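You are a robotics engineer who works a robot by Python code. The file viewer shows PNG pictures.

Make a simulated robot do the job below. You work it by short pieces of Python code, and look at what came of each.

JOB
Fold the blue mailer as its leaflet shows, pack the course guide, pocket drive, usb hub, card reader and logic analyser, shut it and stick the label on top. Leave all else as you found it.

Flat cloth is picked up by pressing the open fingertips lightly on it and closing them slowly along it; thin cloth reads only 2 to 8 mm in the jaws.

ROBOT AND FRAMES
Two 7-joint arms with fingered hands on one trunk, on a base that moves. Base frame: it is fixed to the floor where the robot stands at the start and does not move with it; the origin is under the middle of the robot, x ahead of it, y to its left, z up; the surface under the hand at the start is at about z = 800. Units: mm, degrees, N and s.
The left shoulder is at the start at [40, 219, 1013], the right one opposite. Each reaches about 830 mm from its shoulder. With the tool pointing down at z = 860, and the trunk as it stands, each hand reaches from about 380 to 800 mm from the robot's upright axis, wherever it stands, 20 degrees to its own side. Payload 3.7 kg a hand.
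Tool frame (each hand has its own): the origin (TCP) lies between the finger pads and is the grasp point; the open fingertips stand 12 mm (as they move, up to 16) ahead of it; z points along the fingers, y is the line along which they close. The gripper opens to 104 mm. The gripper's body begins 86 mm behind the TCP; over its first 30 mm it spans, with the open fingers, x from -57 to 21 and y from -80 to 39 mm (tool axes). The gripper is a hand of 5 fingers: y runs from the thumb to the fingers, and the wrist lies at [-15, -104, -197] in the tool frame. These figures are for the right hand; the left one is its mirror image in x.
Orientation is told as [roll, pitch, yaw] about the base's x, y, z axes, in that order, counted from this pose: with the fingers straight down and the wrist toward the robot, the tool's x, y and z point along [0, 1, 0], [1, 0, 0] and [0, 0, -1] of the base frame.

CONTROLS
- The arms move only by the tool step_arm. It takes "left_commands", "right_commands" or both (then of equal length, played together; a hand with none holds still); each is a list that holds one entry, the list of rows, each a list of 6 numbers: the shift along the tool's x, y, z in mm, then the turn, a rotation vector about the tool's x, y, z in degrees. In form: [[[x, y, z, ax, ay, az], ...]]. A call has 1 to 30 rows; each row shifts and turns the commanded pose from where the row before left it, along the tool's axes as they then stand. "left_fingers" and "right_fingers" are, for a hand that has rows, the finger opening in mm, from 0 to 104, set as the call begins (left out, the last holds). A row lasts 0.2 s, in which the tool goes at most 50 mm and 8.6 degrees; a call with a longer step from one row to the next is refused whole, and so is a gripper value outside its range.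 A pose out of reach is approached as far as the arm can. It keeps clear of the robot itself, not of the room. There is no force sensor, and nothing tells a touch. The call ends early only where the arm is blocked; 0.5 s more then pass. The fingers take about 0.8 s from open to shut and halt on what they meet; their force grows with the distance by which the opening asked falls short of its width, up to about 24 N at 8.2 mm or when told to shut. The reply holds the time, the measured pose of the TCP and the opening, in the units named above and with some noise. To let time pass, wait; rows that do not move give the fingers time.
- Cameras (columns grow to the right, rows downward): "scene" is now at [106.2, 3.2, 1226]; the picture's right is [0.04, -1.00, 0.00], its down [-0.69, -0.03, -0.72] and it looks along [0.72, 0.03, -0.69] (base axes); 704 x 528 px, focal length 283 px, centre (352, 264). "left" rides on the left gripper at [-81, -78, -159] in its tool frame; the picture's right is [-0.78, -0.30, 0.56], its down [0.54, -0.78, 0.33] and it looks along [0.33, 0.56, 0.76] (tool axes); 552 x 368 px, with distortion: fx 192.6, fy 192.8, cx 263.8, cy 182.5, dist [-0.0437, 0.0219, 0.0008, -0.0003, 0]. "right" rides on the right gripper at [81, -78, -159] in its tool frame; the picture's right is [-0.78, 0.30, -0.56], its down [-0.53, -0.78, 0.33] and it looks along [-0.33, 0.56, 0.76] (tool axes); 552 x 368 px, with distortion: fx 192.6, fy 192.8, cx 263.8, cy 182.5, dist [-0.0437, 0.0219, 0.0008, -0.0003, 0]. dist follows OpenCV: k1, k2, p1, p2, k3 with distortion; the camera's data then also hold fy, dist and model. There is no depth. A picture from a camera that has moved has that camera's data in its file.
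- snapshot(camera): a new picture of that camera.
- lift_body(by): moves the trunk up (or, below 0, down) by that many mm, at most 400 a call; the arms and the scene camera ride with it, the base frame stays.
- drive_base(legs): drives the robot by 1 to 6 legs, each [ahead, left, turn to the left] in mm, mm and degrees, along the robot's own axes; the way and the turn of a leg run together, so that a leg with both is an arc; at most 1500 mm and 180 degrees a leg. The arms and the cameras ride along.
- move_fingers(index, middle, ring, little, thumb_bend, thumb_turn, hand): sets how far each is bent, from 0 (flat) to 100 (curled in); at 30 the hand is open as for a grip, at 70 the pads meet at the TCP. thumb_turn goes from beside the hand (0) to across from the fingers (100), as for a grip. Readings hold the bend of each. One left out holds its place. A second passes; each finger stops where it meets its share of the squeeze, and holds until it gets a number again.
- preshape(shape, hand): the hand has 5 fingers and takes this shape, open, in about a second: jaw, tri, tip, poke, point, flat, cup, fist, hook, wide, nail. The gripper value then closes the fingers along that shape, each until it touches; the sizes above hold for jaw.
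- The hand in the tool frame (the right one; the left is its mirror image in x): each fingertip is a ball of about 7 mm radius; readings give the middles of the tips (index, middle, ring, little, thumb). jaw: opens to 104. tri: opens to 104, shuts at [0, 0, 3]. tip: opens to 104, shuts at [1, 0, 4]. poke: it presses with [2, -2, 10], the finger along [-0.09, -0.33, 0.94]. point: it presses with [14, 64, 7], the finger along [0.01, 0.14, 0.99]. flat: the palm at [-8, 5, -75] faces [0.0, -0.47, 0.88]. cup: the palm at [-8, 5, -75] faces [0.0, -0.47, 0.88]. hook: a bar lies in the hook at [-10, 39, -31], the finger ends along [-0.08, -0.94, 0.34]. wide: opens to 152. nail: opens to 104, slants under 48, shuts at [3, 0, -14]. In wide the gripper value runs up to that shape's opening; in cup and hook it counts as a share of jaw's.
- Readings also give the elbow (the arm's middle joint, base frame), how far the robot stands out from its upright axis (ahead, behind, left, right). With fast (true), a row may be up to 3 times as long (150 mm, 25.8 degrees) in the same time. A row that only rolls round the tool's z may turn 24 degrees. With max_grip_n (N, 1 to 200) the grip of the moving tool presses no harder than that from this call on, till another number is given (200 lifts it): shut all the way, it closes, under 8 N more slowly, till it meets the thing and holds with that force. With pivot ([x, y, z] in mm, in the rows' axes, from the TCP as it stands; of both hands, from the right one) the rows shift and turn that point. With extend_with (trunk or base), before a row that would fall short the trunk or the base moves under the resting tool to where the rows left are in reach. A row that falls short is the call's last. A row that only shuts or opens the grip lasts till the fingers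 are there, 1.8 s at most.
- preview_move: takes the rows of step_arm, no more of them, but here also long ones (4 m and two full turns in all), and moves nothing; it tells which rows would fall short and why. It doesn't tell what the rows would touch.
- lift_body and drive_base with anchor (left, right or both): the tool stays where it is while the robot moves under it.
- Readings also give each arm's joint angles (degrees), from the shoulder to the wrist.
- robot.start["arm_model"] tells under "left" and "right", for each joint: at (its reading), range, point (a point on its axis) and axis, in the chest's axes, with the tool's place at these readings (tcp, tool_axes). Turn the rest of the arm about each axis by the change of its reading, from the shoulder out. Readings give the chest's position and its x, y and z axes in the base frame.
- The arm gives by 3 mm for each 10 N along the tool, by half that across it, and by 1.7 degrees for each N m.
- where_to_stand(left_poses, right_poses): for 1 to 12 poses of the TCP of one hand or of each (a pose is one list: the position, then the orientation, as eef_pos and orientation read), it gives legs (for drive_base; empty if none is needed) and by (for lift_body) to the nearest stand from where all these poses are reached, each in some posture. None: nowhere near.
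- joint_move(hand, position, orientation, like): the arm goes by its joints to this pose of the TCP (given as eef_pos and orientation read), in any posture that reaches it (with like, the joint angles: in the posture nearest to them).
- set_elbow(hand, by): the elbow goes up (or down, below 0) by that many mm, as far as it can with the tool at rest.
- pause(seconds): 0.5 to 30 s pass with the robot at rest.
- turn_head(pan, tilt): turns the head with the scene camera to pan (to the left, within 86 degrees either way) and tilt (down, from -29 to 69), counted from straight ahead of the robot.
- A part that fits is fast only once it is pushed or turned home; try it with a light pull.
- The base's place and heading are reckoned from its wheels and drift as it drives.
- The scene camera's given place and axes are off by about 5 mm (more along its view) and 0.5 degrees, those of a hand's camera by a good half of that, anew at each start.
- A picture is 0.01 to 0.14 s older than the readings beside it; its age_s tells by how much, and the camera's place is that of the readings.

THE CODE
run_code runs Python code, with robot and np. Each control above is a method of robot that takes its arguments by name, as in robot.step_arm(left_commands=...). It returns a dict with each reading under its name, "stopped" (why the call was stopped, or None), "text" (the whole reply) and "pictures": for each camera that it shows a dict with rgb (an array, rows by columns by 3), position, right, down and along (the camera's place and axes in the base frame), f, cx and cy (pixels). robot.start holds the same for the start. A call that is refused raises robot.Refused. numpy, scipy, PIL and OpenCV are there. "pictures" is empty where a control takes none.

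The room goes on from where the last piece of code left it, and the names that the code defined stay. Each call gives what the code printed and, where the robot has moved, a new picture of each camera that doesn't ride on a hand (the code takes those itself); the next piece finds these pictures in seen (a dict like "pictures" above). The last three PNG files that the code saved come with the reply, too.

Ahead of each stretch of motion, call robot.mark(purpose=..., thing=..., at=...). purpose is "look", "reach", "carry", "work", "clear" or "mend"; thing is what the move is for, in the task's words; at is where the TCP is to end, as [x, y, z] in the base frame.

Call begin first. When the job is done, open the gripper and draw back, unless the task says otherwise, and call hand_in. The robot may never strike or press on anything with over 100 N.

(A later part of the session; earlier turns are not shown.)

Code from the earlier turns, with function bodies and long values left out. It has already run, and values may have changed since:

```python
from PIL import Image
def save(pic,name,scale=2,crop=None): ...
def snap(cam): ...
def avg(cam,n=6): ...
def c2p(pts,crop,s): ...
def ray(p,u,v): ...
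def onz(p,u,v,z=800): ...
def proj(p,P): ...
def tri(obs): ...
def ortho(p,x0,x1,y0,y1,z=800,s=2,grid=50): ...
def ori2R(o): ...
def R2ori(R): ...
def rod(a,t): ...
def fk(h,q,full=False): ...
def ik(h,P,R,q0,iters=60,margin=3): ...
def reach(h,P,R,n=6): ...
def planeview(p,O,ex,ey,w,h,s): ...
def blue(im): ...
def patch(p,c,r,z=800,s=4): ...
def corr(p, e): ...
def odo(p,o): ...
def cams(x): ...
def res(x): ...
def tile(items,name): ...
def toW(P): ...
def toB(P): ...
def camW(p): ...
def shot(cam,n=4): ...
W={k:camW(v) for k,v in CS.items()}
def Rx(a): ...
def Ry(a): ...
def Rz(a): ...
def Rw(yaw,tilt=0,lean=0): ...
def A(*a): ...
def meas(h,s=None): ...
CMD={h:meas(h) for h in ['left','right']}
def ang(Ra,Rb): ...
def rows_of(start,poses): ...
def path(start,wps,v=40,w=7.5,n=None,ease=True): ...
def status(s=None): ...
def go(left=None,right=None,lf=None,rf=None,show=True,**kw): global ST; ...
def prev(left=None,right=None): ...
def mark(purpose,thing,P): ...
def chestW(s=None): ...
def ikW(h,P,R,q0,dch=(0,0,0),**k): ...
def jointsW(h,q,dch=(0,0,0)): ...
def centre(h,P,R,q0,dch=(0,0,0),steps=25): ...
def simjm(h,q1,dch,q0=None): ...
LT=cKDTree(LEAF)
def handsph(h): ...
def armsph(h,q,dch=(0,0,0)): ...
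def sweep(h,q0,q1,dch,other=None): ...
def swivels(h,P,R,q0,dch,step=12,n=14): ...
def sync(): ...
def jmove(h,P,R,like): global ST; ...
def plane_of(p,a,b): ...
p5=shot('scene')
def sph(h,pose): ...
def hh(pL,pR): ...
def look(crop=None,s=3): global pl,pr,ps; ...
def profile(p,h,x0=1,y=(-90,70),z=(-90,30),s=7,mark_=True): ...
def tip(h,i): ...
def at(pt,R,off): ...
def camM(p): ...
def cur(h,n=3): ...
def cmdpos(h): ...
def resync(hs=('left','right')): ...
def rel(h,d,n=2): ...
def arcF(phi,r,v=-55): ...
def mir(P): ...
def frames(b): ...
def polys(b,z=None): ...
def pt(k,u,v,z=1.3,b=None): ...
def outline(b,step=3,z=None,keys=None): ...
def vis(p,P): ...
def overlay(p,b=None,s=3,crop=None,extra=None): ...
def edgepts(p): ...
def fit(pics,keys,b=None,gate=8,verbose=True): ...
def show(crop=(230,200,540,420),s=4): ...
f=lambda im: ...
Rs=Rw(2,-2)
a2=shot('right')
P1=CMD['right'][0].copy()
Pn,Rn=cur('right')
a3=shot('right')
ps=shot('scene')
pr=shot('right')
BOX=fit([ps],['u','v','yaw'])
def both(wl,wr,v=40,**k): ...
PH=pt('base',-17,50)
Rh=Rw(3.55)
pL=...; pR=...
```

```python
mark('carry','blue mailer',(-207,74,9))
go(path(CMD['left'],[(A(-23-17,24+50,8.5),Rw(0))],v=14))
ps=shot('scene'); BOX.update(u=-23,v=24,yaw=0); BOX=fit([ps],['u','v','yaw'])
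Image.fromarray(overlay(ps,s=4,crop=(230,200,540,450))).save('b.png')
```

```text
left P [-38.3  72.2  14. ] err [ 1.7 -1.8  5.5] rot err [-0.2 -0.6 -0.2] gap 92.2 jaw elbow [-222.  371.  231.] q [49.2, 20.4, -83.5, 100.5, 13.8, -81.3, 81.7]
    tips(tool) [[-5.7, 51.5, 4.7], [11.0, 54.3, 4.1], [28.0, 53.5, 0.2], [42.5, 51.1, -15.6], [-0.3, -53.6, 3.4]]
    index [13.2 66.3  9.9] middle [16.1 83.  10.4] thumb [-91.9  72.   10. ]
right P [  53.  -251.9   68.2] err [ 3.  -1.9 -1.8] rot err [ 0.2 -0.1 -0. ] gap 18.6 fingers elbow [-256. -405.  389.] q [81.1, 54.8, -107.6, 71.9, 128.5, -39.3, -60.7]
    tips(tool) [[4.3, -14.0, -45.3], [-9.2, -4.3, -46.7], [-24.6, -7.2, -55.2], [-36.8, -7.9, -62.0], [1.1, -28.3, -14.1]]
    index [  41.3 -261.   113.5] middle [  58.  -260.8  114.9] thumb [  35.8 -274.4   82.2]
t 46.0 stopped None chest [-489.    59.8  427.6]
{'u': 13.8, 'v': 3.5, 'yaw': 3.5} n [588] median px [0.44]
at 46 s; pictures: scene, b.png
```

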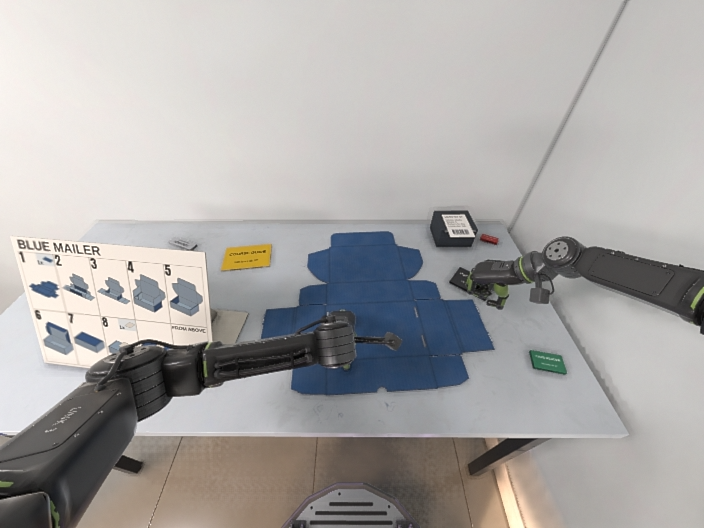

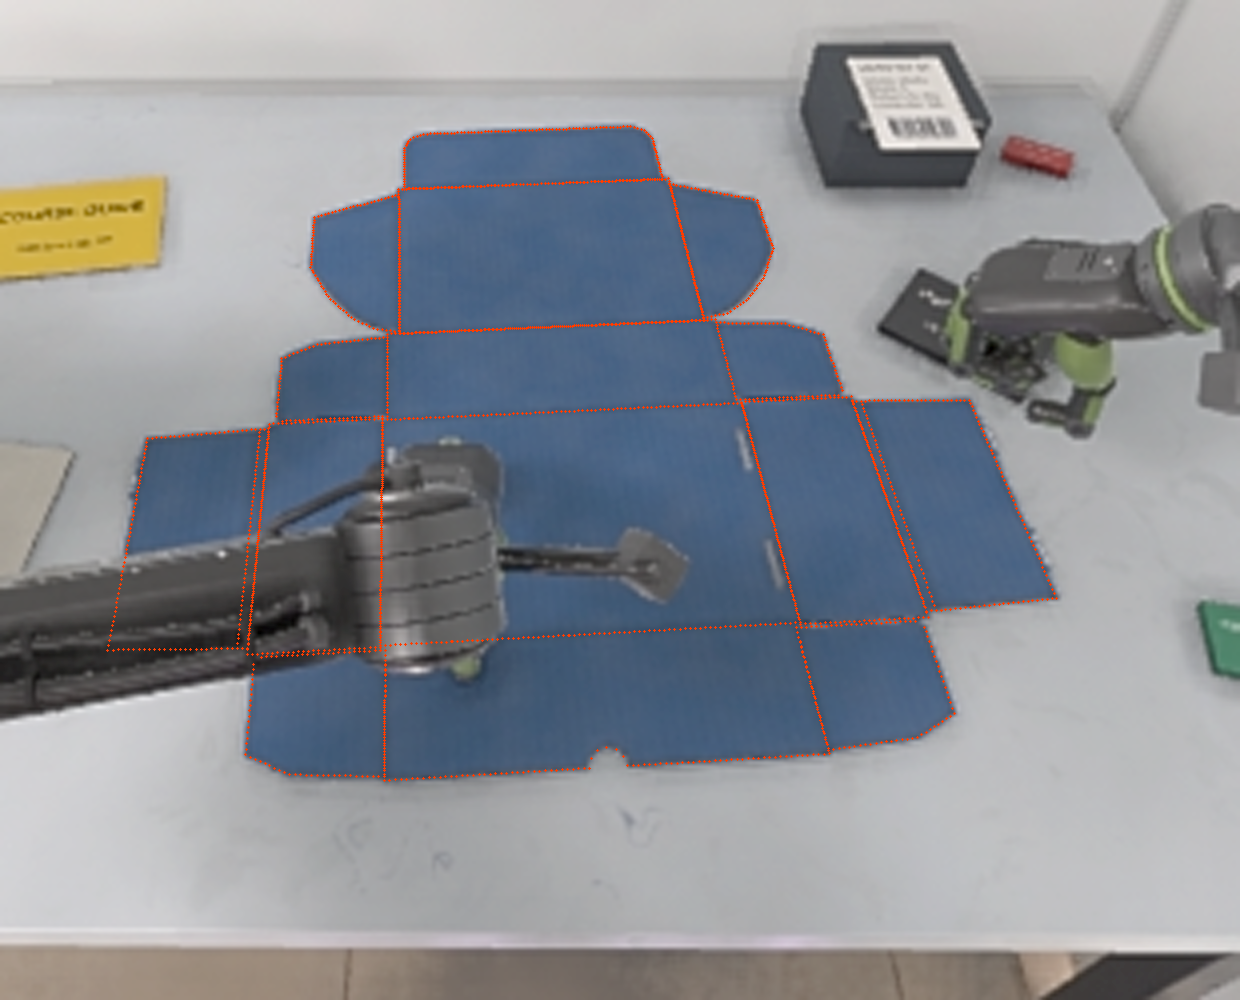

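```python
BOX.update(u=12.5,v=4,yaw=3.5)
mark('mend','blue mailer',A(-5,55,0))
ST=robot.preshape(shape='wide',hand='left'); status()
pl=shot('left'); pr=shot('right'); save(pl,'b.png',2); save(pr,'c.png',2)
```

```text
left P [-40.   73.8   9.3] err [-0.  -0.2  0.8] rot err [-0.1  0.1 -0. ] gap 149.7 wide elbow [-223.  374.  231.] q [49.1, 20.4, -83.5, 100.2, 14.4, -81.3, 81.6]
    tips(tool) [[-6.0, 81.3, -13.1], [10.7, 81.0, -10.7], [28.1, 83.1, -16.1], [44.6, 73.8, -33.6], [-0.6, -83.7, -14.5]]
    index [41.3 67.7 22.3] middle [41.  84.4 19.8] thumb [-123.7   73.3   23.9]
right P [  52.6 -252.1   67.6] err [ 2.6 -2.1 -2.4] rot err [ 0.2 -0.1 -0. ] gap 18.6 fingers elbow [-256. -405.  389.] q [81.1, 54.9, -107.6, 72.0, 128.4, -39.3, -60.7]
    tips(tool) [[4.3, -14.0, -45.3], [-9.2, -4.3, -46.7], [-24.6, -7.2, -55.2], [-36.8, -7.9, -62.0], [1.1, -28.3, -14.1]]
    index [  40.9 -261.2  112.9] middle [  57.5 -261.   114.3] thumb [  35.4 -274.7   81.6]
t 46.9 stopped None chest [-488.7   60.1  427.6]
at 47 s; pictures: scene, b.png, c.png
```

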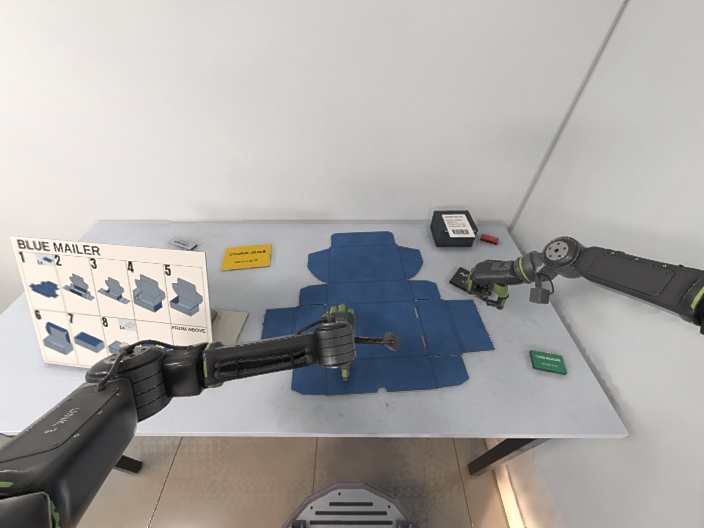

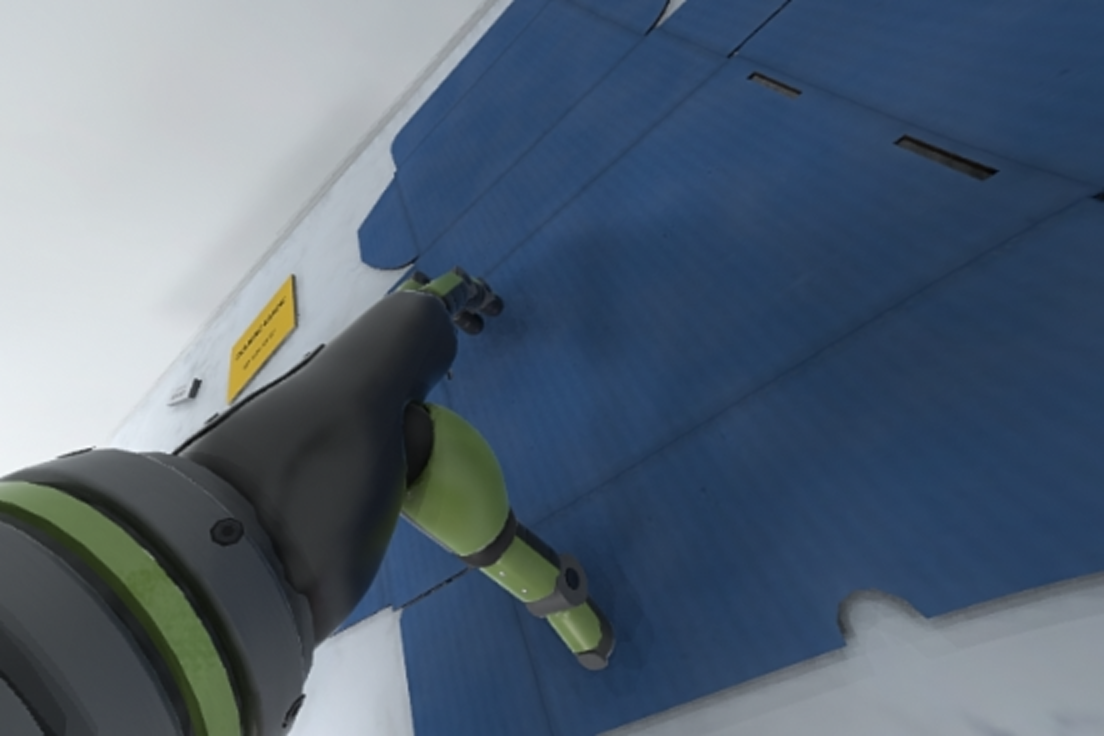

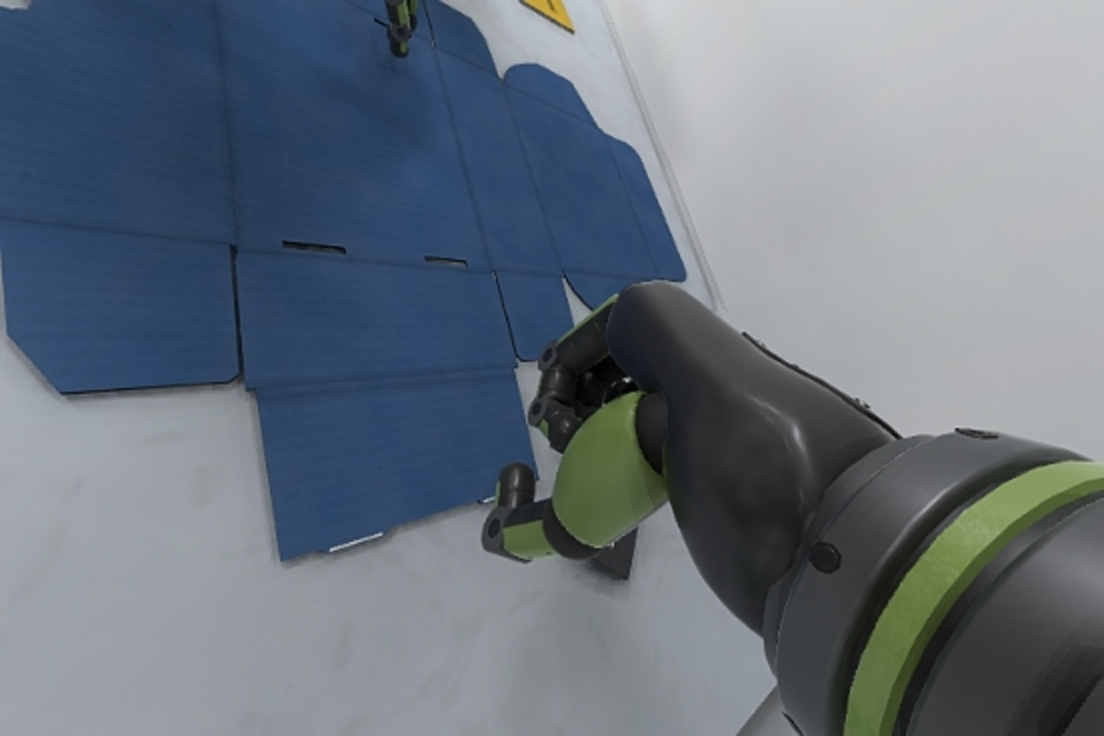

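```python
PH=pt('base',-16,45); PH[2]=-7; Rh=Rw(-50+3.5,1.3)
mark('reach','blue mailer',PH)
pL=path(CMD['left'],[(PH+A(0,0,14),Rh,20),(PH,Rh,7)]); prev(pL); go(pL)
mark('carry','blue mailer',(-207,69,-7))
go(path(CMD['left'],[(A(-23-16,24+45,-7),Rw(-50,1.3))],v=14))
ps=shot('scene'); BOX.update(u=-10,v=15,yaw=1.5); BOX=fit([ps],['u','v','yaw'],gate=14)
Image.fromarray(overlay(ps,s=4,crop=(230,200,540,450))).save('b.png')
```

```text
every row is in reach
left fingertips at the last pose, as now bent (base frame): [[399.0, 30.0, 810.0], [410.0, 43.0, 807.0], [423.0, 55.0, 812.0], [426.0, 74.0, 830.0], [277.0, 139.0, 806.0]]
left P [-5.5 48.2 -6.7] err [0.7 0.2 0.3] rot err [-0.1  0.3  0. ] gap 151.6 wide elbow [-194.  391.  280.] q [60.5, 23.5, -93.6, 86.6, 42.4, -39.3, 33.3]
    tips(tool) [[-5.5, 81.8, -15.1], [11.1, 83.0, -13.5], [27.6, 83.1, -16.6], [45.0, 74.6, -35.2], [-0.2, -84.0, -15.3]]
    index [ 46.7 -14.6  10.1] middle [59.5 -4.1  8.5] thumb [-63.7 109.2   6.8]
right P [  52.5 -252.4   67.9] err [ 2.5 -2.4 -2.1] rot err [ 0.2 -0.1 -0. ] gap 18.6 fingers elbow [-256. -406.  395.] q [80.9, 54.8, -107.6, 71.8, 128.5, -39.2, -60.9]
    tips(tool) [[4.3, -14.0, -45.3], [-9.2, -4.3, -46.7], [-24.6, -7.2, -55.2], [-36.8, -7.9, -62.0], [1.1, -28.3, -14.1]]
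    index [  40.9 -261.5  113.2] middle [  57.5 -261.3  114.6] thumb [  35.3 -275.    81.9]
t 49.4 stopped None chest [-490.8   60.2  428.5]
left P [-39.7  68.7  -5.4] err [-0.7 -0.3  1.6] rot err [ 0.2  0.4 -0.3] gap 151.4 wide elbow [-208.  419.  284.] q [59.4, 29.4, -94.6, 94.8, 41.1, -39.1, 32.0]
    tips(tool) [[-5.5, 81.8, -15.1], [11.1, 83.0, -13.5], [27.6, 83.1, -16.6], [45.0, 74.6, -35.2], [-0.9, -83.4, -15.2]]
    index [ 8.2  2.5 11. ] middle [21.8 12.2  9.4] thumb [-93.9 132.5   8.5]
right P [  52.5 -252.4   67.7] err [ 2.5 -2.4 -2.3] rot err [ 0.2 -0.1 -0. ] gap 18.6 fingers elbow [-256. -406.  395.] q [80.9, 54.8, -107.6, 71.8, 128.6, -39.2, -60.9]
    tips(tool) [[4.3, -14.0, -45.3], [-9.2, -4.3, -46.7], [-24.6, -7.2, -55.2], [-36.8, -7.9, -62.0], [1.1, -28.3, -14.1]]
    index [  40.9 -261.5  113. ] middle [  57.5 -261.3  114.4] thumb [  35.3 -275.    81.7]
t 50.6 stopped None chest [-490.8   60.2  428.4]
{'u': 6.6, 'v': 8.7, 'yaw': 3.4} n [761] median px [0.41]
at 51 s; pictures: scene, b.png
```

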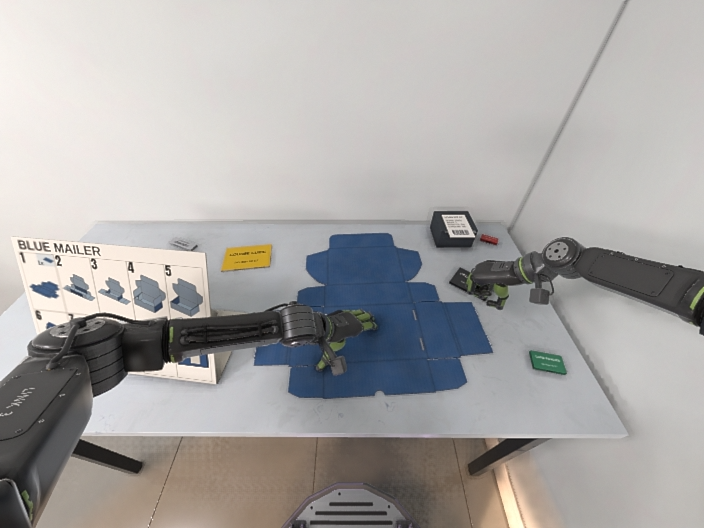

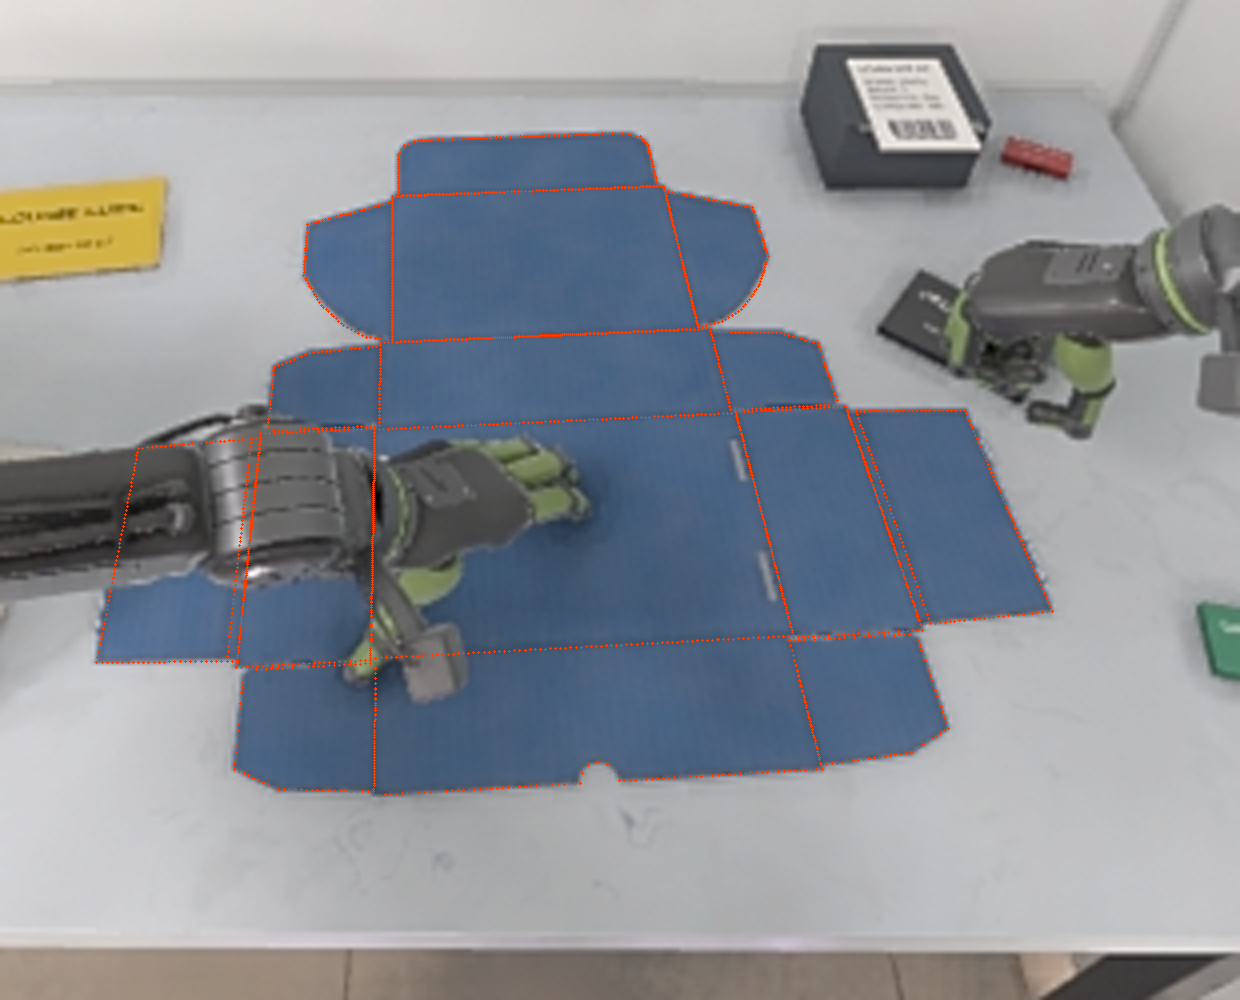

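```python
PH=pt('base',-16,45); PH[2]=-13; Rh=Rw(-50+3.4,1.0)
mark('mend','blue mailer',PH)
P_=CMD['left'][0]
go(path(CMD['left'],[(P_+A(4,-2,9),CMD['left'][1],10),(PH+A(-3,1,15),Rh,18),(PH,Rh,7)]))
mark('carry','blue mailer',(-207,69,-13))
go(path(CMD['left'],[(A(-23-16,24+45,-13),Rw(-50,1.0))],v=12))
ps=shot('scene'); BOX.update(u=-10,v=15,yaw=1.5); BOX=fit([ps],['u','v','yaw'],gate=14)
Image.fromarray(overlay(ps,s=4,crop=(230,200,540,450))).save('b.png')
```

```text
left P [-11.7  51.6  -7.5] err [ 0.4 -1.1  5.5] rot err [ 0.1 -0.1 -0.3] gap 152.0 wide elbow [-194.  394.  283.] q [60.4, 24.3, -94.0, 88.0, 41.5, -39.7, 33.9]
    tips(tool) [[-5.5, 81.8, -15.1], [10.8, 84.1, -14.3], [27.6, 83.1, -16.6], [45.0, 74.6, -35.2], [-0.7, -84.2, -15.6]]
    index [ 39.9 -11.7   9. ] middle [53.4 -2.3  8.3] thumb [-69.9 112.8   6.6]
right P [  52.1 -252.1   67.9] err [ 2.1 -2.1 -2.1] rot err [ 0.2 -0.1 -0. ] gap 18.6 fingers elbow [-257. -404.  390.] q [80.9, 54.7, -107.6, 71.7, 128.6, -39.4, -60.9]
    tips(tool) [[4.3, -14.0, -45.3], [-9.2, -4.3, -46.7], [-24.6, -7.2, -55.2], [-36.8, -7.9, -62.0], [1.1, -28.3, -14.1]]
    index [  40.4 -261.3  113.2] middle [  57.  -261.1  114.6] thumb [  34.9 -274.7   81.9]
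t 52.3 stopped None chest [-489.9   61.7  428.5]
left P [-36.2  65.4  -6.6] err [ 2.8 -3.6  6.4] rot err [ 0.1 -0.   0.2] gap 152.0 wide elbow [-205.  415.  282.] q [59.6, 28.6, -94.7, 94.1, 40.2, -39.6, 33.1]
    tips(tool) [[-5.5, 81.8, -15.1], [10.8, 84.1, -14.3], [27.6, 83.1, -16.6], [45.0, 74.6, -35.2], [-0.7, -84.2, -15.6]]
    index [12.1 -0.5  9.8] middle [26.1  8.2  9. ] thumb [-91.2 129.4   7.7]
right P [  52.4 -252.5   67.8] err [ 2.4 -2.5 -2.2] rot err [ 0.2 -0.1 -0. ] gap 18.6 fingers elbow [-259. -404.  390.] q [81.0, 54.8, -107.6, 71.8, 128.5, -39.3, -60.8]
    tips(tool) [[4.3, -14.0, -45.3], [-9.2, -4.3, -46.7], [-24.6, -7.2, -55.2], [-36.8, -7.9, -62.0], [1.1, -28.3, -14.1]]
    index [  40.8 -261.6  113.1] middle [  57.4 -261.4  114.5] thumb [  35.2 -275.1   81.8]
t 53.6 stopped None chest [-489.8   60.   428.4]
{'u': -0.4, 'v': 13.0, 'yaw': 3.1} n [761] median px [0.42]
at 54 s; pictures: scene, b.png
```

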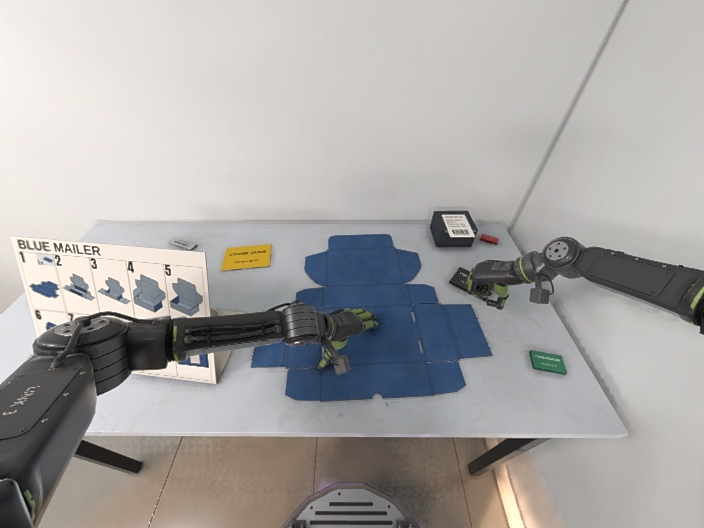

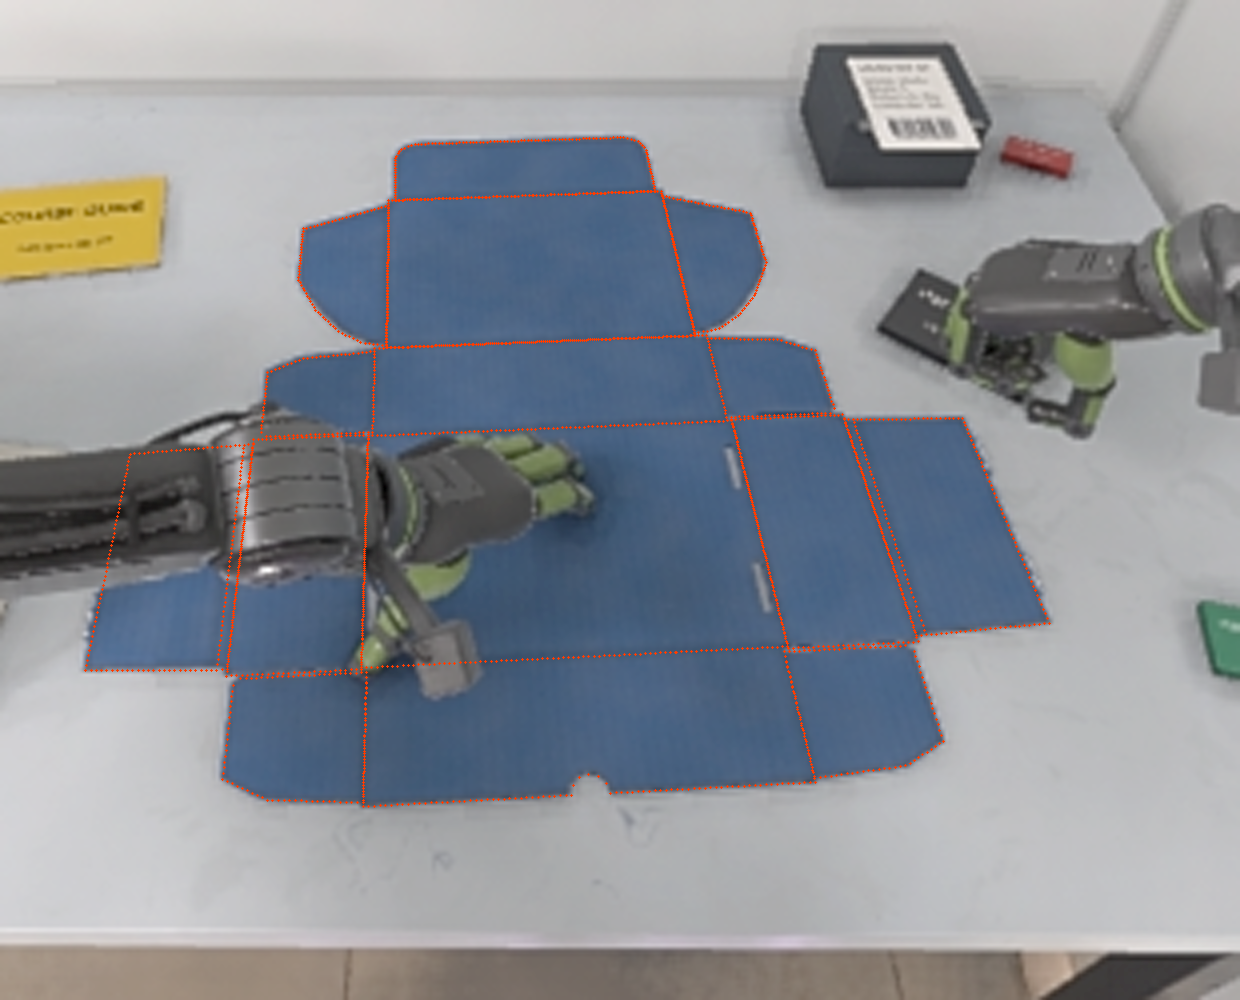

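```python
BOX.update(u=-1.5,v=13.3,yaw=3.1)
mark('reach','blue mailer',A(40,-290,0))
ST=robot.preshape(shape='flat',hand='right'); status()
ps=shot('scene'); pr=shot('right'); pl=shot('left')
save(ps,'a.png',6,(400,220,600,380)); save(pr,'c.png',2); save(pl,'b.png',2)
```

```text
left P [-36.1  65.4  -6.2] err [ 2.9 -3.6  6.8] rot err [-0.  -0.3  0.3] gap 151.9 wide elbow [-206.  415.  280.] q [59.6, 28.7, -94.7, 94.2, 40.1, -39.4, 33.1]
    tips(tool) [[-5.5, 81.8, -15.1], [10.8, 84.1, -12.7], [27.6, 83.1, -16.6], [44.8, 76.5, -35.4], [-0.7, -84.2, -15.6]]
    index [12.3 -0.3 10.6] middle [26.3  8.4  8.3] thumb [-91.3 129.5   7.6]
right P [  52.3 -252.    67.9] err [ 2.3 -2.  -2.1] rot err [ 0.2 -0.1 -0. ] gap 96.0 flat elbow [-259. -404.  390.] q [81.0, 54.8, -107.6, 71.8, 128.5, -39.3, -60.8]
    tips(tool) [[10.9, 92.9, -21.3], [-10.2, 103.3, -16.3], [-33.3, 93.1, -18.0], [-55.9, 67.7, -29.7], [46.3, 53.2, -45.6]]
    index [  96.7 -169.7   89.5] middle [ 119.9 -173.3   84.6] thumb [  44.8 -182.   113.7]
t 54.5 stopped None chest [-489.9   60.2  428.4]
at 54 s; pictures: scene, a.png, c.png, b.png
```

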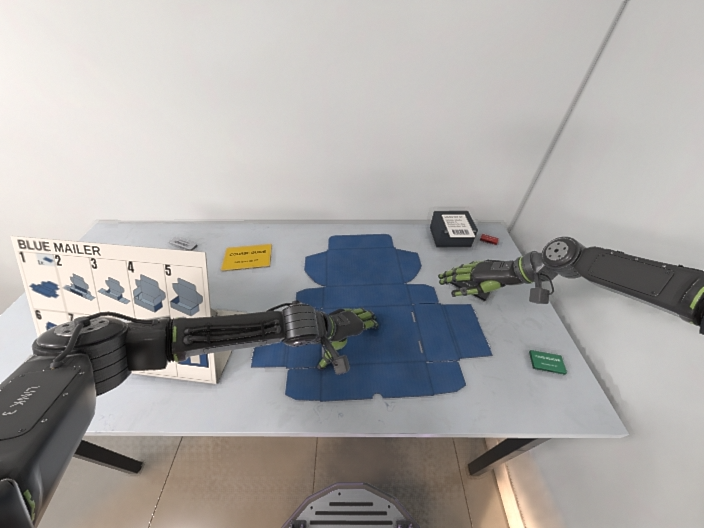

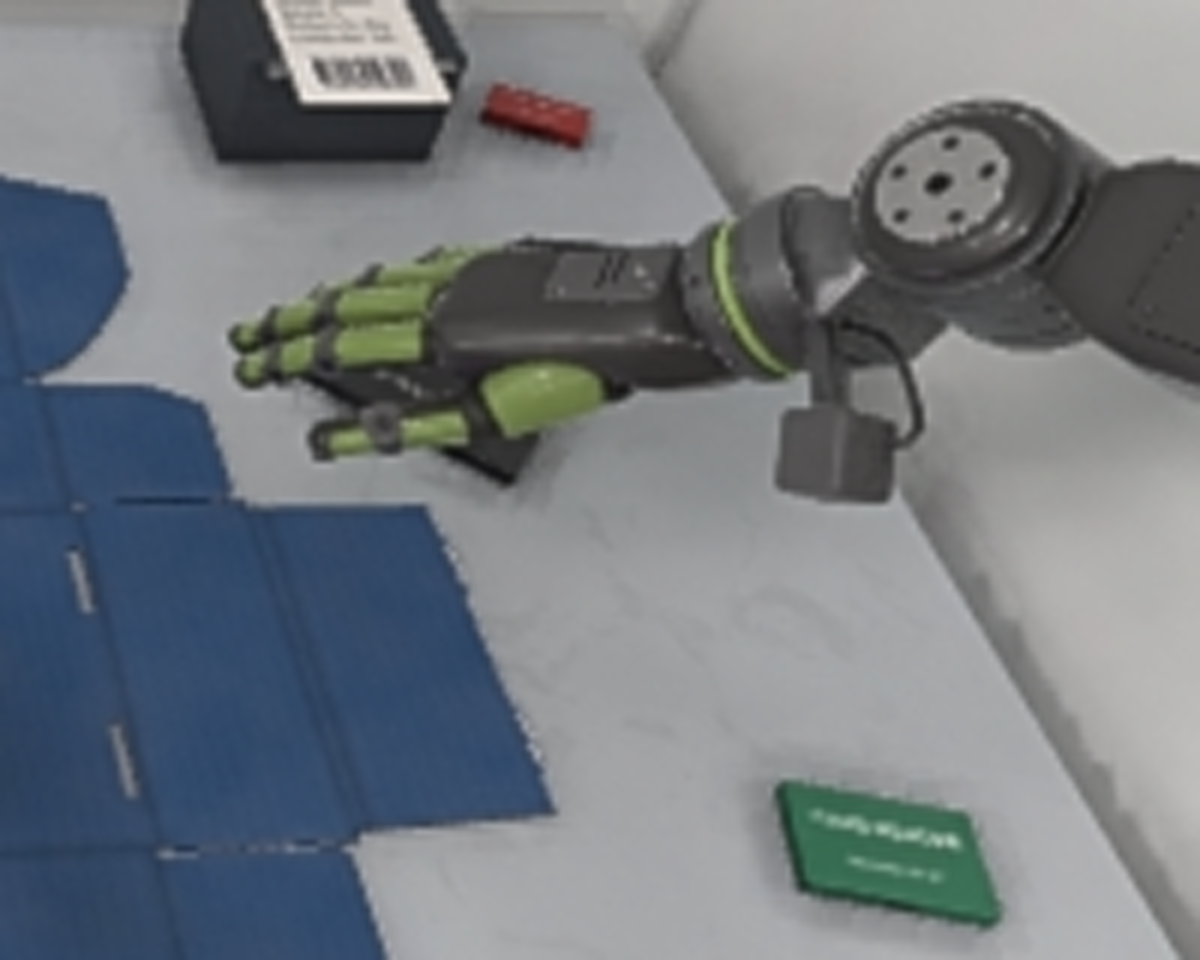

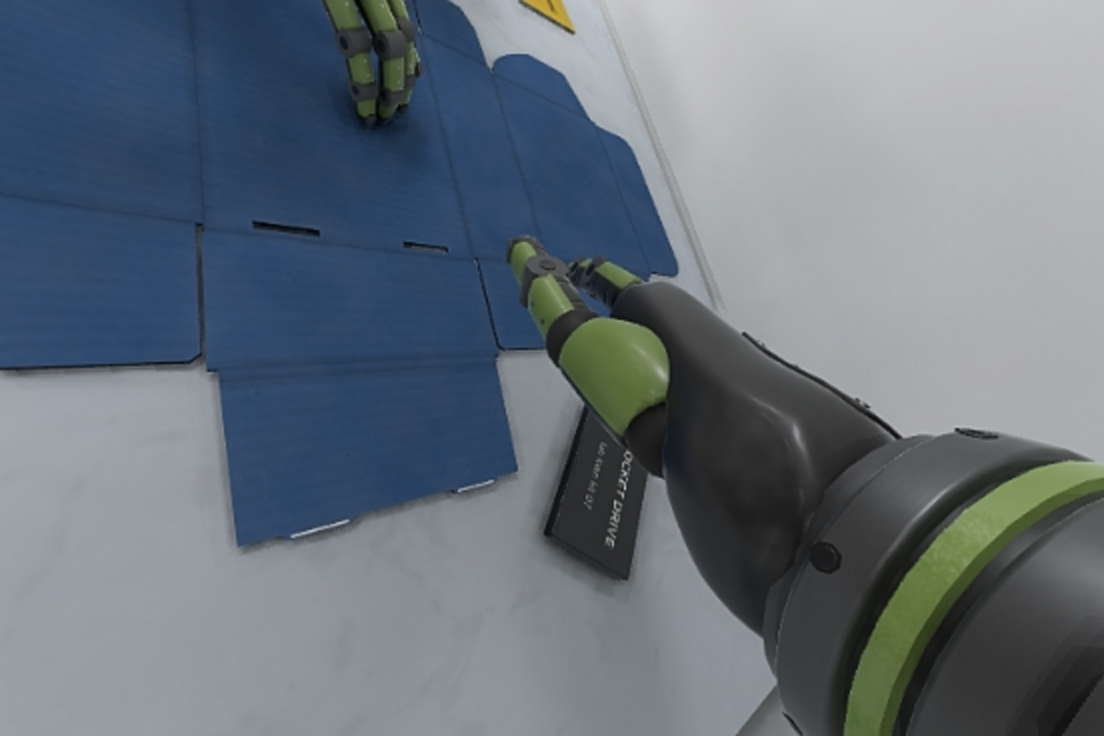

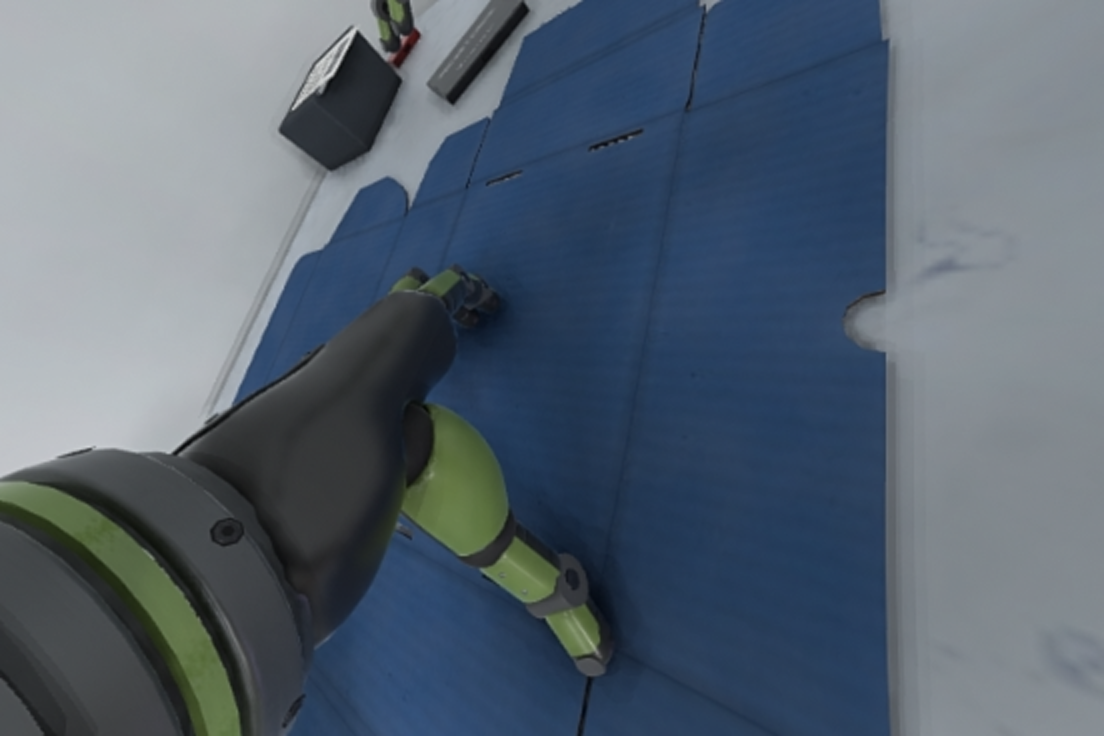

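```python
MID_R=tip('right',1); TH_L=tip('left',4)
Rh=Rw(-50+3.1,6); Rr=Rw(55+3.1,5)
a=pt('base',-70,108); b=pt('base',58,-70)
mark('mend','blue mailer',at((*b[:2],4),Rr,MID_R)[0])
P_=CMD['left'][0]
pL,pR=both([(P_+A(3,-2,14),CMD['left'][1],12),at((*a[:2],17),Rh,TH_L)+(16,),at((*a[:2],3.5),Rh,TH_L)+(7,)],[at((*b[:2],26),Rr,MID_R),at((*b[:2],3),Rr,MID_R)+(9,)])
prev(pL,pR); go(pL,pR)
def moved(pose,c,d,dyaw): return (Rz(dyaw)@(pose[0]-c)+c+d,Rz(dyaw)@pose[1])
c=A(BOX['u'],BOX['v'],0); d=A(-25-BOX['u'],20-BOX['v'],0)
mark('carry','blue mailer',moved(CMD['right'],c,d+A(-168,0,0),-3.1)[0])
pL,pR=both([moved(CMD['left'],c,d,-3.1)],[moved(CMD['right'],c,d,-3.1)],v=10); go(pL,pR)
ps=shot('scene'); BOX.update(u=-15,v=17,yaw=1.5); BOX=fit([ps],['u','v','yaw'],gate=14)
Image.fromarray(overlay(ps,s=4,crop=(230,200,540,450))).save('b.png')
```

```text
every row is in reach
left fingertips at the last pose, as now bent (base frame): [[386.0, 36.0, 822.0], [398.0, 47.0, 820.0], [408.0, 61.0, 824.0], [412.0, 80.0, 841.0], [263.0, 147.0, 805.0]]
right fingertips at the last pose, as now bent (base frame): [[396.0, -6.0, 808.0], [419.0, -6.0, 804.0], [436.0, -25.0, 806.0], [446.0, -58.0, 814.0], [346.0, -30.0, 829.0]]
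left P [-16.9  54.7  -0.3] err [ 1.4 -0.8  2.9] rot err [ 0.2  0.5 -0.2] gap 151.6 wide elbow [-208.  409.  275.] q [58.2, 27.8, -92.6, 92.2, 35.4, -36.8, 37.1]
    tips(tool) [[-5.5, 81.8, -15.1], [10.9, 83.2, -13.0], [27.6, 83.1, -16.6], [45.7, 75.1, -35.6], [-0.7, -84.2, -15.6]]
    index [33.6 -7.6 22.6] middle [46.6  2.4 20.6] thumb [-75.5 116.7   7.2]
right P [  -1.3 -133.6  -22.2] err [0.8 0.6 0. ] rot err [ 0.4  0.1 -0. ] gap 96.0 flat elbow [-245. -384.  342.] q [68.6, 48.7, -108.7, 82.6, 120.3, -18.0, -54.2]
    tips(tool) [[13.3, 96.5, -24.8], [-10.0, 107.7, -22.4], [-34.1, 97.4, -24.2], [-54.9, 76.2, -36.0], [38.9, 56.0, -46.7]]
    index [ 37.2 -47.1  11.5] middle [ 62.9 -49.7  10. ] thumb [ -6.9 -69.5  29.7]
t 56.6 stopped None chest [-490.8   60.8  428.7]
left P [-38.4  62.6   0.1] err [ 1.2 -0.5  3.3] rot err [0.4 0.6 0. ] gap 150.7 wide elbow [-217.  429.  276.] q [57.7, 30.6, -93.5, 96.7, 35.0, -36.4, 35.8]
    tips(tool) [[-5.5, 81.8, -15.1], [10.9, 83.2, -13.0], [27.6, 83.1, -16.6], [45.7, 75.1, -35.6], [0.4, -83.6, -15.0]]
    index [ 9.  -2.2 22.7] middle [22.6  7.1 20.7] thumb [-92.5 127.7   7.3]
right P [ -32.2 -127.7  -22.3] err [ 1.4 -0.4 -0.1] rot err [ 0.2 -0.4 -0.1] gap 96.0 flat elbow [-237. -384.  372.] q [78.8, 48.5, -126.8, 92.0, 114.2, -4.0, -39.4]
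    tips(tool) [[13.3, 96.5, -24.8], [-11.6, 105.8, -19.7], [-34.1, 97.4, -24.2], [-54.9, 76.2, -36.0], [38.9, 56.0, -46.7]]
    index [ 10.7 -43.3  11.4] middle [ 36.7 -49.6   7.3] thumb [-34.7 -63.2  29.3]
t 58.1 stopped None chest [-489.8   60.9  428.3]
{'u': -5.9, 'v': 15.2, 'yaw': 2.7} n [727] median px [0.4]
at 58 s; pictures: scene, b.png
```

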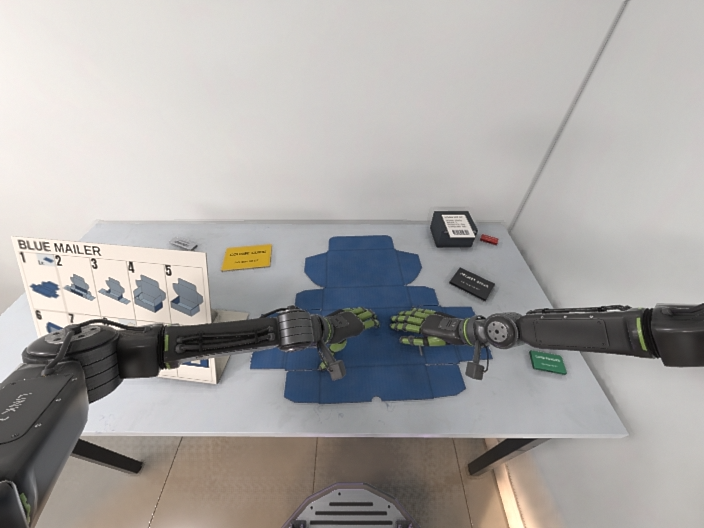

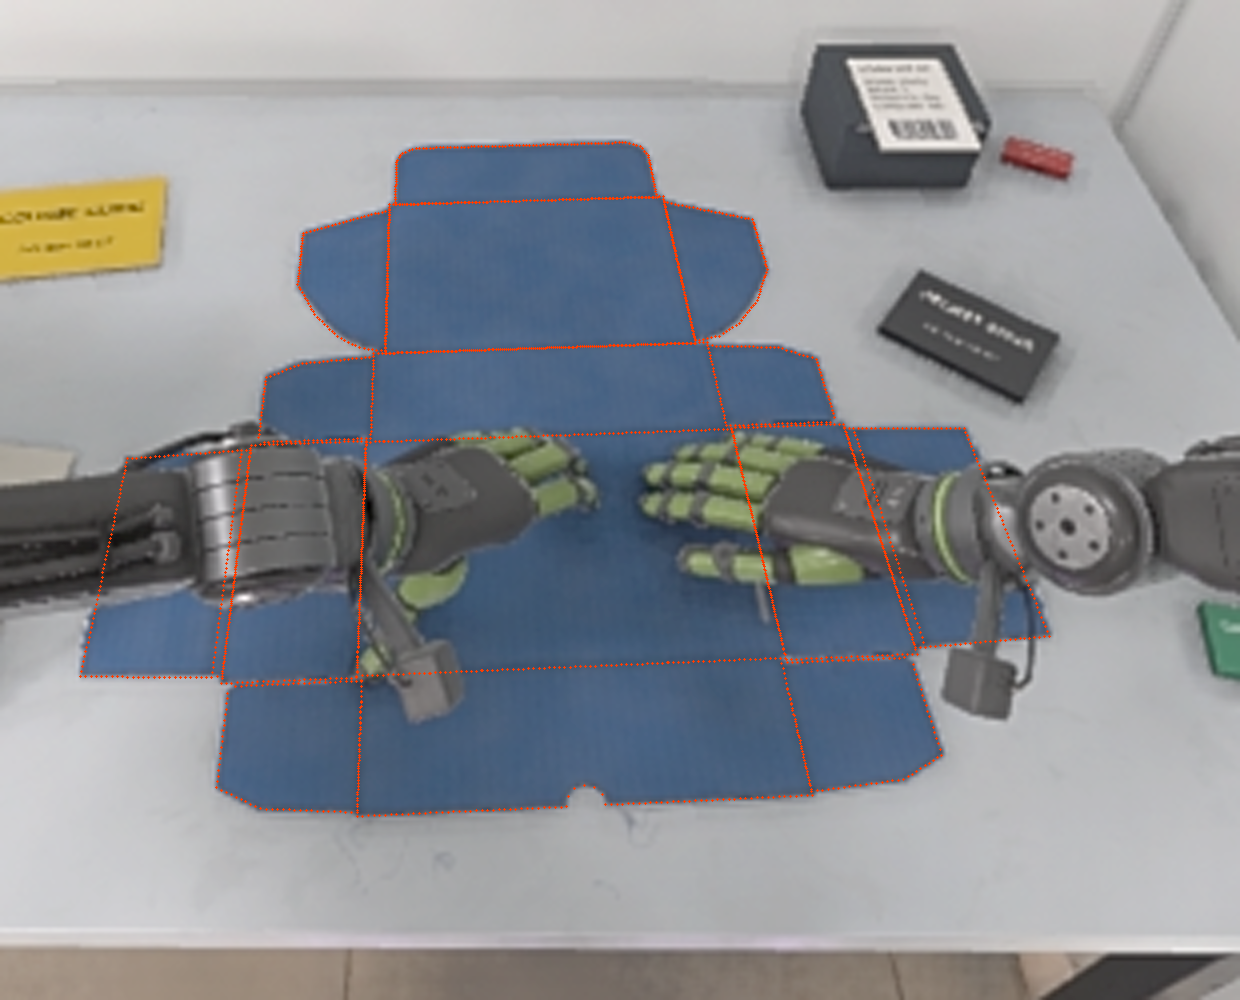

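```python
BOX.update(u=-7,v=15.5,yaw=2.7)
FLAT=np.array([[13.3,96.5,-24.8],[-10.0,107.7,-22.4],[-34.1,97.4,-24.2],[-54.9,76.2,-36.0],[38.9,56.0,-46.7]])
WIDE=np.array(ST['left_fingertips'])
for ln in (-8,8): print(ln,(FLAT@Rw(60,-15,ln).T).round(1).tolist())
Rr=min((Rw(60,-15,ln) for ln in (-8,8)),key=lambda R:abs((FLAT@R.T)[0,2]-(FLAT@R.T)[1,2]))
Rh=Rw(-5,-6); print((WIDE@Rh.T).round(1))
a=pt('base',91,232); b=pt('base',91,-220); print(a,b)
print((at((*b[:2],4),Rr,FLAT[0])[0]+FLAT@Rr.T).round(), (at((*a[:2],4),Rh,WIDE[1])[0]+WIDE@Rh.T).round())
P_,R_=CMD['left']; Q_,S_=CMD['right']
pL,pR=both([(P_+A(3,10,18),R_,15),at((*a[:2],30),Rh,WIDE[1]),at((*a[:2],3.5),Rh,WIDE[1])+(10,)],[(Q_+A(0,-10,18),S_,15),at((*b[:2],32),Rr,FLAT[0]),at((*b[:2],3.5),Rr,FLAT[0])+(10,)])
prev(pL,pR)
def armclear(h,poses):
    q=np.array(ST[h+'_joint angles']); out=[]
    for P,R in poses:
        q,e=ikW(h,P,R,q); X_,rad=armsph(h,q); out.append((LT.query(X_)[0]-rad).min() if h=='left' else (X_[:,1]-rad-15).min()+548)
    return np.round(out),q.round()
print(armclear('left',pL),armclear('right',pR))
```

```text
-8 [[38.5, 92.8, -2.9], [64.2, 89.7, -4.8], [79.6, 69.9, 2.9], [86.7, 45.7, 22.5], [-4.0, 78.7, 24.9]]
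8 [[38.3, 92.9, 0.8], [62.7, 90.6, -7.6], [79.2, 70.1, -6.6], [90.4, 43.6, 7.3], [3.4, 74.4, 35.7]]
[[ 82.1 -12.7   6.5]
 [ 84.7   3.5   4.2]
 [ 86.5  20.1   7.8]
 [ 82.1  38.7  27.6]
 [-81.2   7.5  23.7]]
[ 72.97 251.53   1.3 ] [  94.26 -199.97    1.3 ]
[[  94. -200.    4.]
 [ 120. -203.    2.]
 [ 135. -223.   10.]
 [ 142. -247.   29.]
 [  52. -214.   32.]] [[ 70. 235.   6.]
 [ 73. 252.   4.]
 [ 75. 268.   8.]
 [ 70. 287.  27.]
 [-93. 256.  23.]]
every row is in reach
left fingertips at the last pose, as now bent (base frame): [[395.0, 281.0, 806.0], [395.0, 298.0, 804.0], [395.0, 315.0, 808.0], [390.0, 331.0, 828.0], [230.0, 281.0, 824.0]]
right fingertips at the last pose, as now bent (base frame): [[473.0, -147.0, 805.0], [498.0, -149.0, 801.0], [514.0, -164.0, 810.0], [525.0, -188.0, 830.0], [430.0, -165.0, 832.0]]
(array([100., 100., 100.,  96.,  89.,  78.,  57.,  46.,  47.,  46.,  44.,  44.]), array([ 54.,  46., -84., 100.,  33., -58.,  64.])) (array([ 93.,  86.,  88.,  82.,  78.,  82.,  89.,  96.,  97.,  99., 102., 104.]), array([  83.,   46., -122.,   64.,  120.,  -35.,  -59.]))
at 58 s; pictures: scene
```

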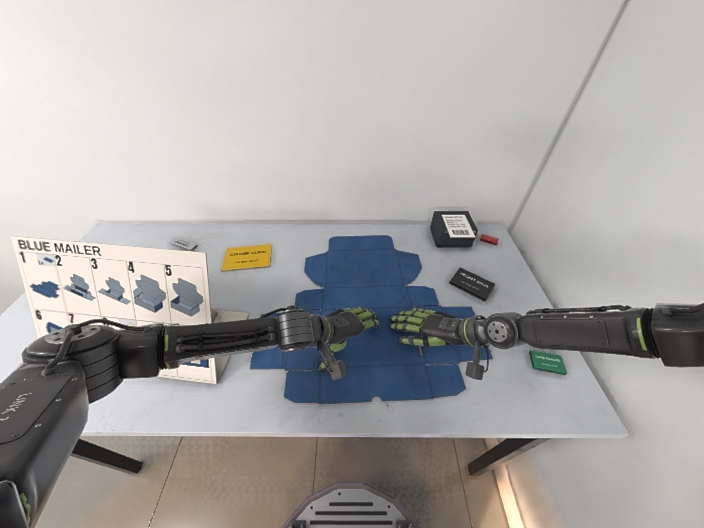

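```python
Rr=Rw(60,-15,-13)
pL,pR=both([(P_+A(3,10,18),R_,15),at((*a[:2],30),Rh,WIDE[1]),at((*a[:2],3.3),Rh,WIDE[1])+(10,)],[(Q_+A(0,-10,18),S_,15),at((*b[:2],32),Rr,FLAT[0]),at((*b[:2],3),Rr,FLAT[0])+(10,)])
mark('mend','blue mailer',pR[-1][0]); go(pL,pR)
a2=A(-25+77.5+6,20+232,3.3); b2=A(-25+78+6,20-220,3)
mark('carry','blue mailer',at(b2-A(168,0,0),Rr,FLAT[0])[0])
pL,pR=both([at(a2,Rh,WIDE[1])],[at(b2,Rr,FLAT[0])],v=10); go(pL,pR)
ps=shot('scene'); BOX.update(u=-20,v=17,yaw=.5); BOX=fit([ps],['u','v','yaw'],gate=12)
Image.fromarray(overlay(ps,s=4,crop=(230,200,540,450))).save('a.png'); pl=shot('left'); pr=shot('right'); save(pl,'b.png',2); save(pr,'c.png',2)
```

```text
left P [-11.2 250.1   1.2] err [0.6 2.1 2.1] rot err [-0.  -0.4 -0.1] gap 152.0 wide elbow [-266.  498.  293.] q [54.0, 46.5, -84.0, 100.9, 32.6, -57.8, 63.5]
    tips(tool) [[-5.5, 81.8, -15.1], [10.8, 84.0, -13.3], [27.6, 83.1, -16.6], [45.7, 75.1, -35.6], [-1.1, -83.3, -15.8]]
    index [ 70.9 237.2   8.2] middle [ 74.3 253.2   6.2] thumb [-92.3 256.3  25.1]
right P [  56.9 -291.2    8. ] err [1.5 1.4 1. ] rot err [ 0.7 -0.4  0.2] gap 96.0 flat elbow [-233. -386.  390.] q [83.0, 48.9, -120.7, 70.6, 108.4, -29.2, -49.9]
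    tips(tool) [[13.3, 96.5, -24.8], [-10.2, 107.2, -19.5], [-34.1, 97.4, -24.2], [-54.9, 76.2, -36.0], [38.9, 56.0, -46.7]]
    index [  95.4 -198.4    5.4] middle [ 121.3 -202.8    3.1] thumb [  50.8 -211.8   30. ]
t 61.1 stopped None chest [-492.1   61.8  427.7]
left P [-24.8 248.1   0. ] err [ 1.4 -0.4  0.9] rot err [-0.3 -0.7 -0.2] gap 152.0 wide elbow [-271.  501.  293.] q [52.7, 47.8, -83.9, 104.0, 30.4, -58.7, 65.4]
    tips(tool) [[-5.8, 82.7, -15.1], [10.8, 84.0, -13.3], [27.6, 83.1, -16.6], [45.7, 75.1, -35.6], [-1.1, -83.3, -15.8]]
    index [ 58.  234.7   7.4] middle [ 60.7 251.1   5.4] thumb [-106.1  254.5   23.4]
right P [  22.5 -290.9    7.6] err [2.3 1.8 0.6] rot err [ 0.6 -0.5 -0.1] gap 96.0 flat elbow [-256. -402.  402.] q [85.0, 54.2, -123.0, 80.6, 98.4, -26.9, -40.2]
    tips(tool) [[10.6, 95.1, -23.6], [-11.0, 106.0, -20.0], [-34.1, 97.4, -24.2], [-54.9, 76.2, -36.0], [38.9, 56.0, -46.7]]
    index [  63.1 -201.1    4.8] middle [  87.3 -204.1    3.7] thumb [  16.8 -211.4   29.5]
t 62.6 stopped None chest [-489.8   61.6  428.2]
{'u': -21.8, 'v': 17.6, 'yaw': 0.5} n [746] median px [0.44]
at 63 s; pictures: scene, a.png, b.png, c.png
```

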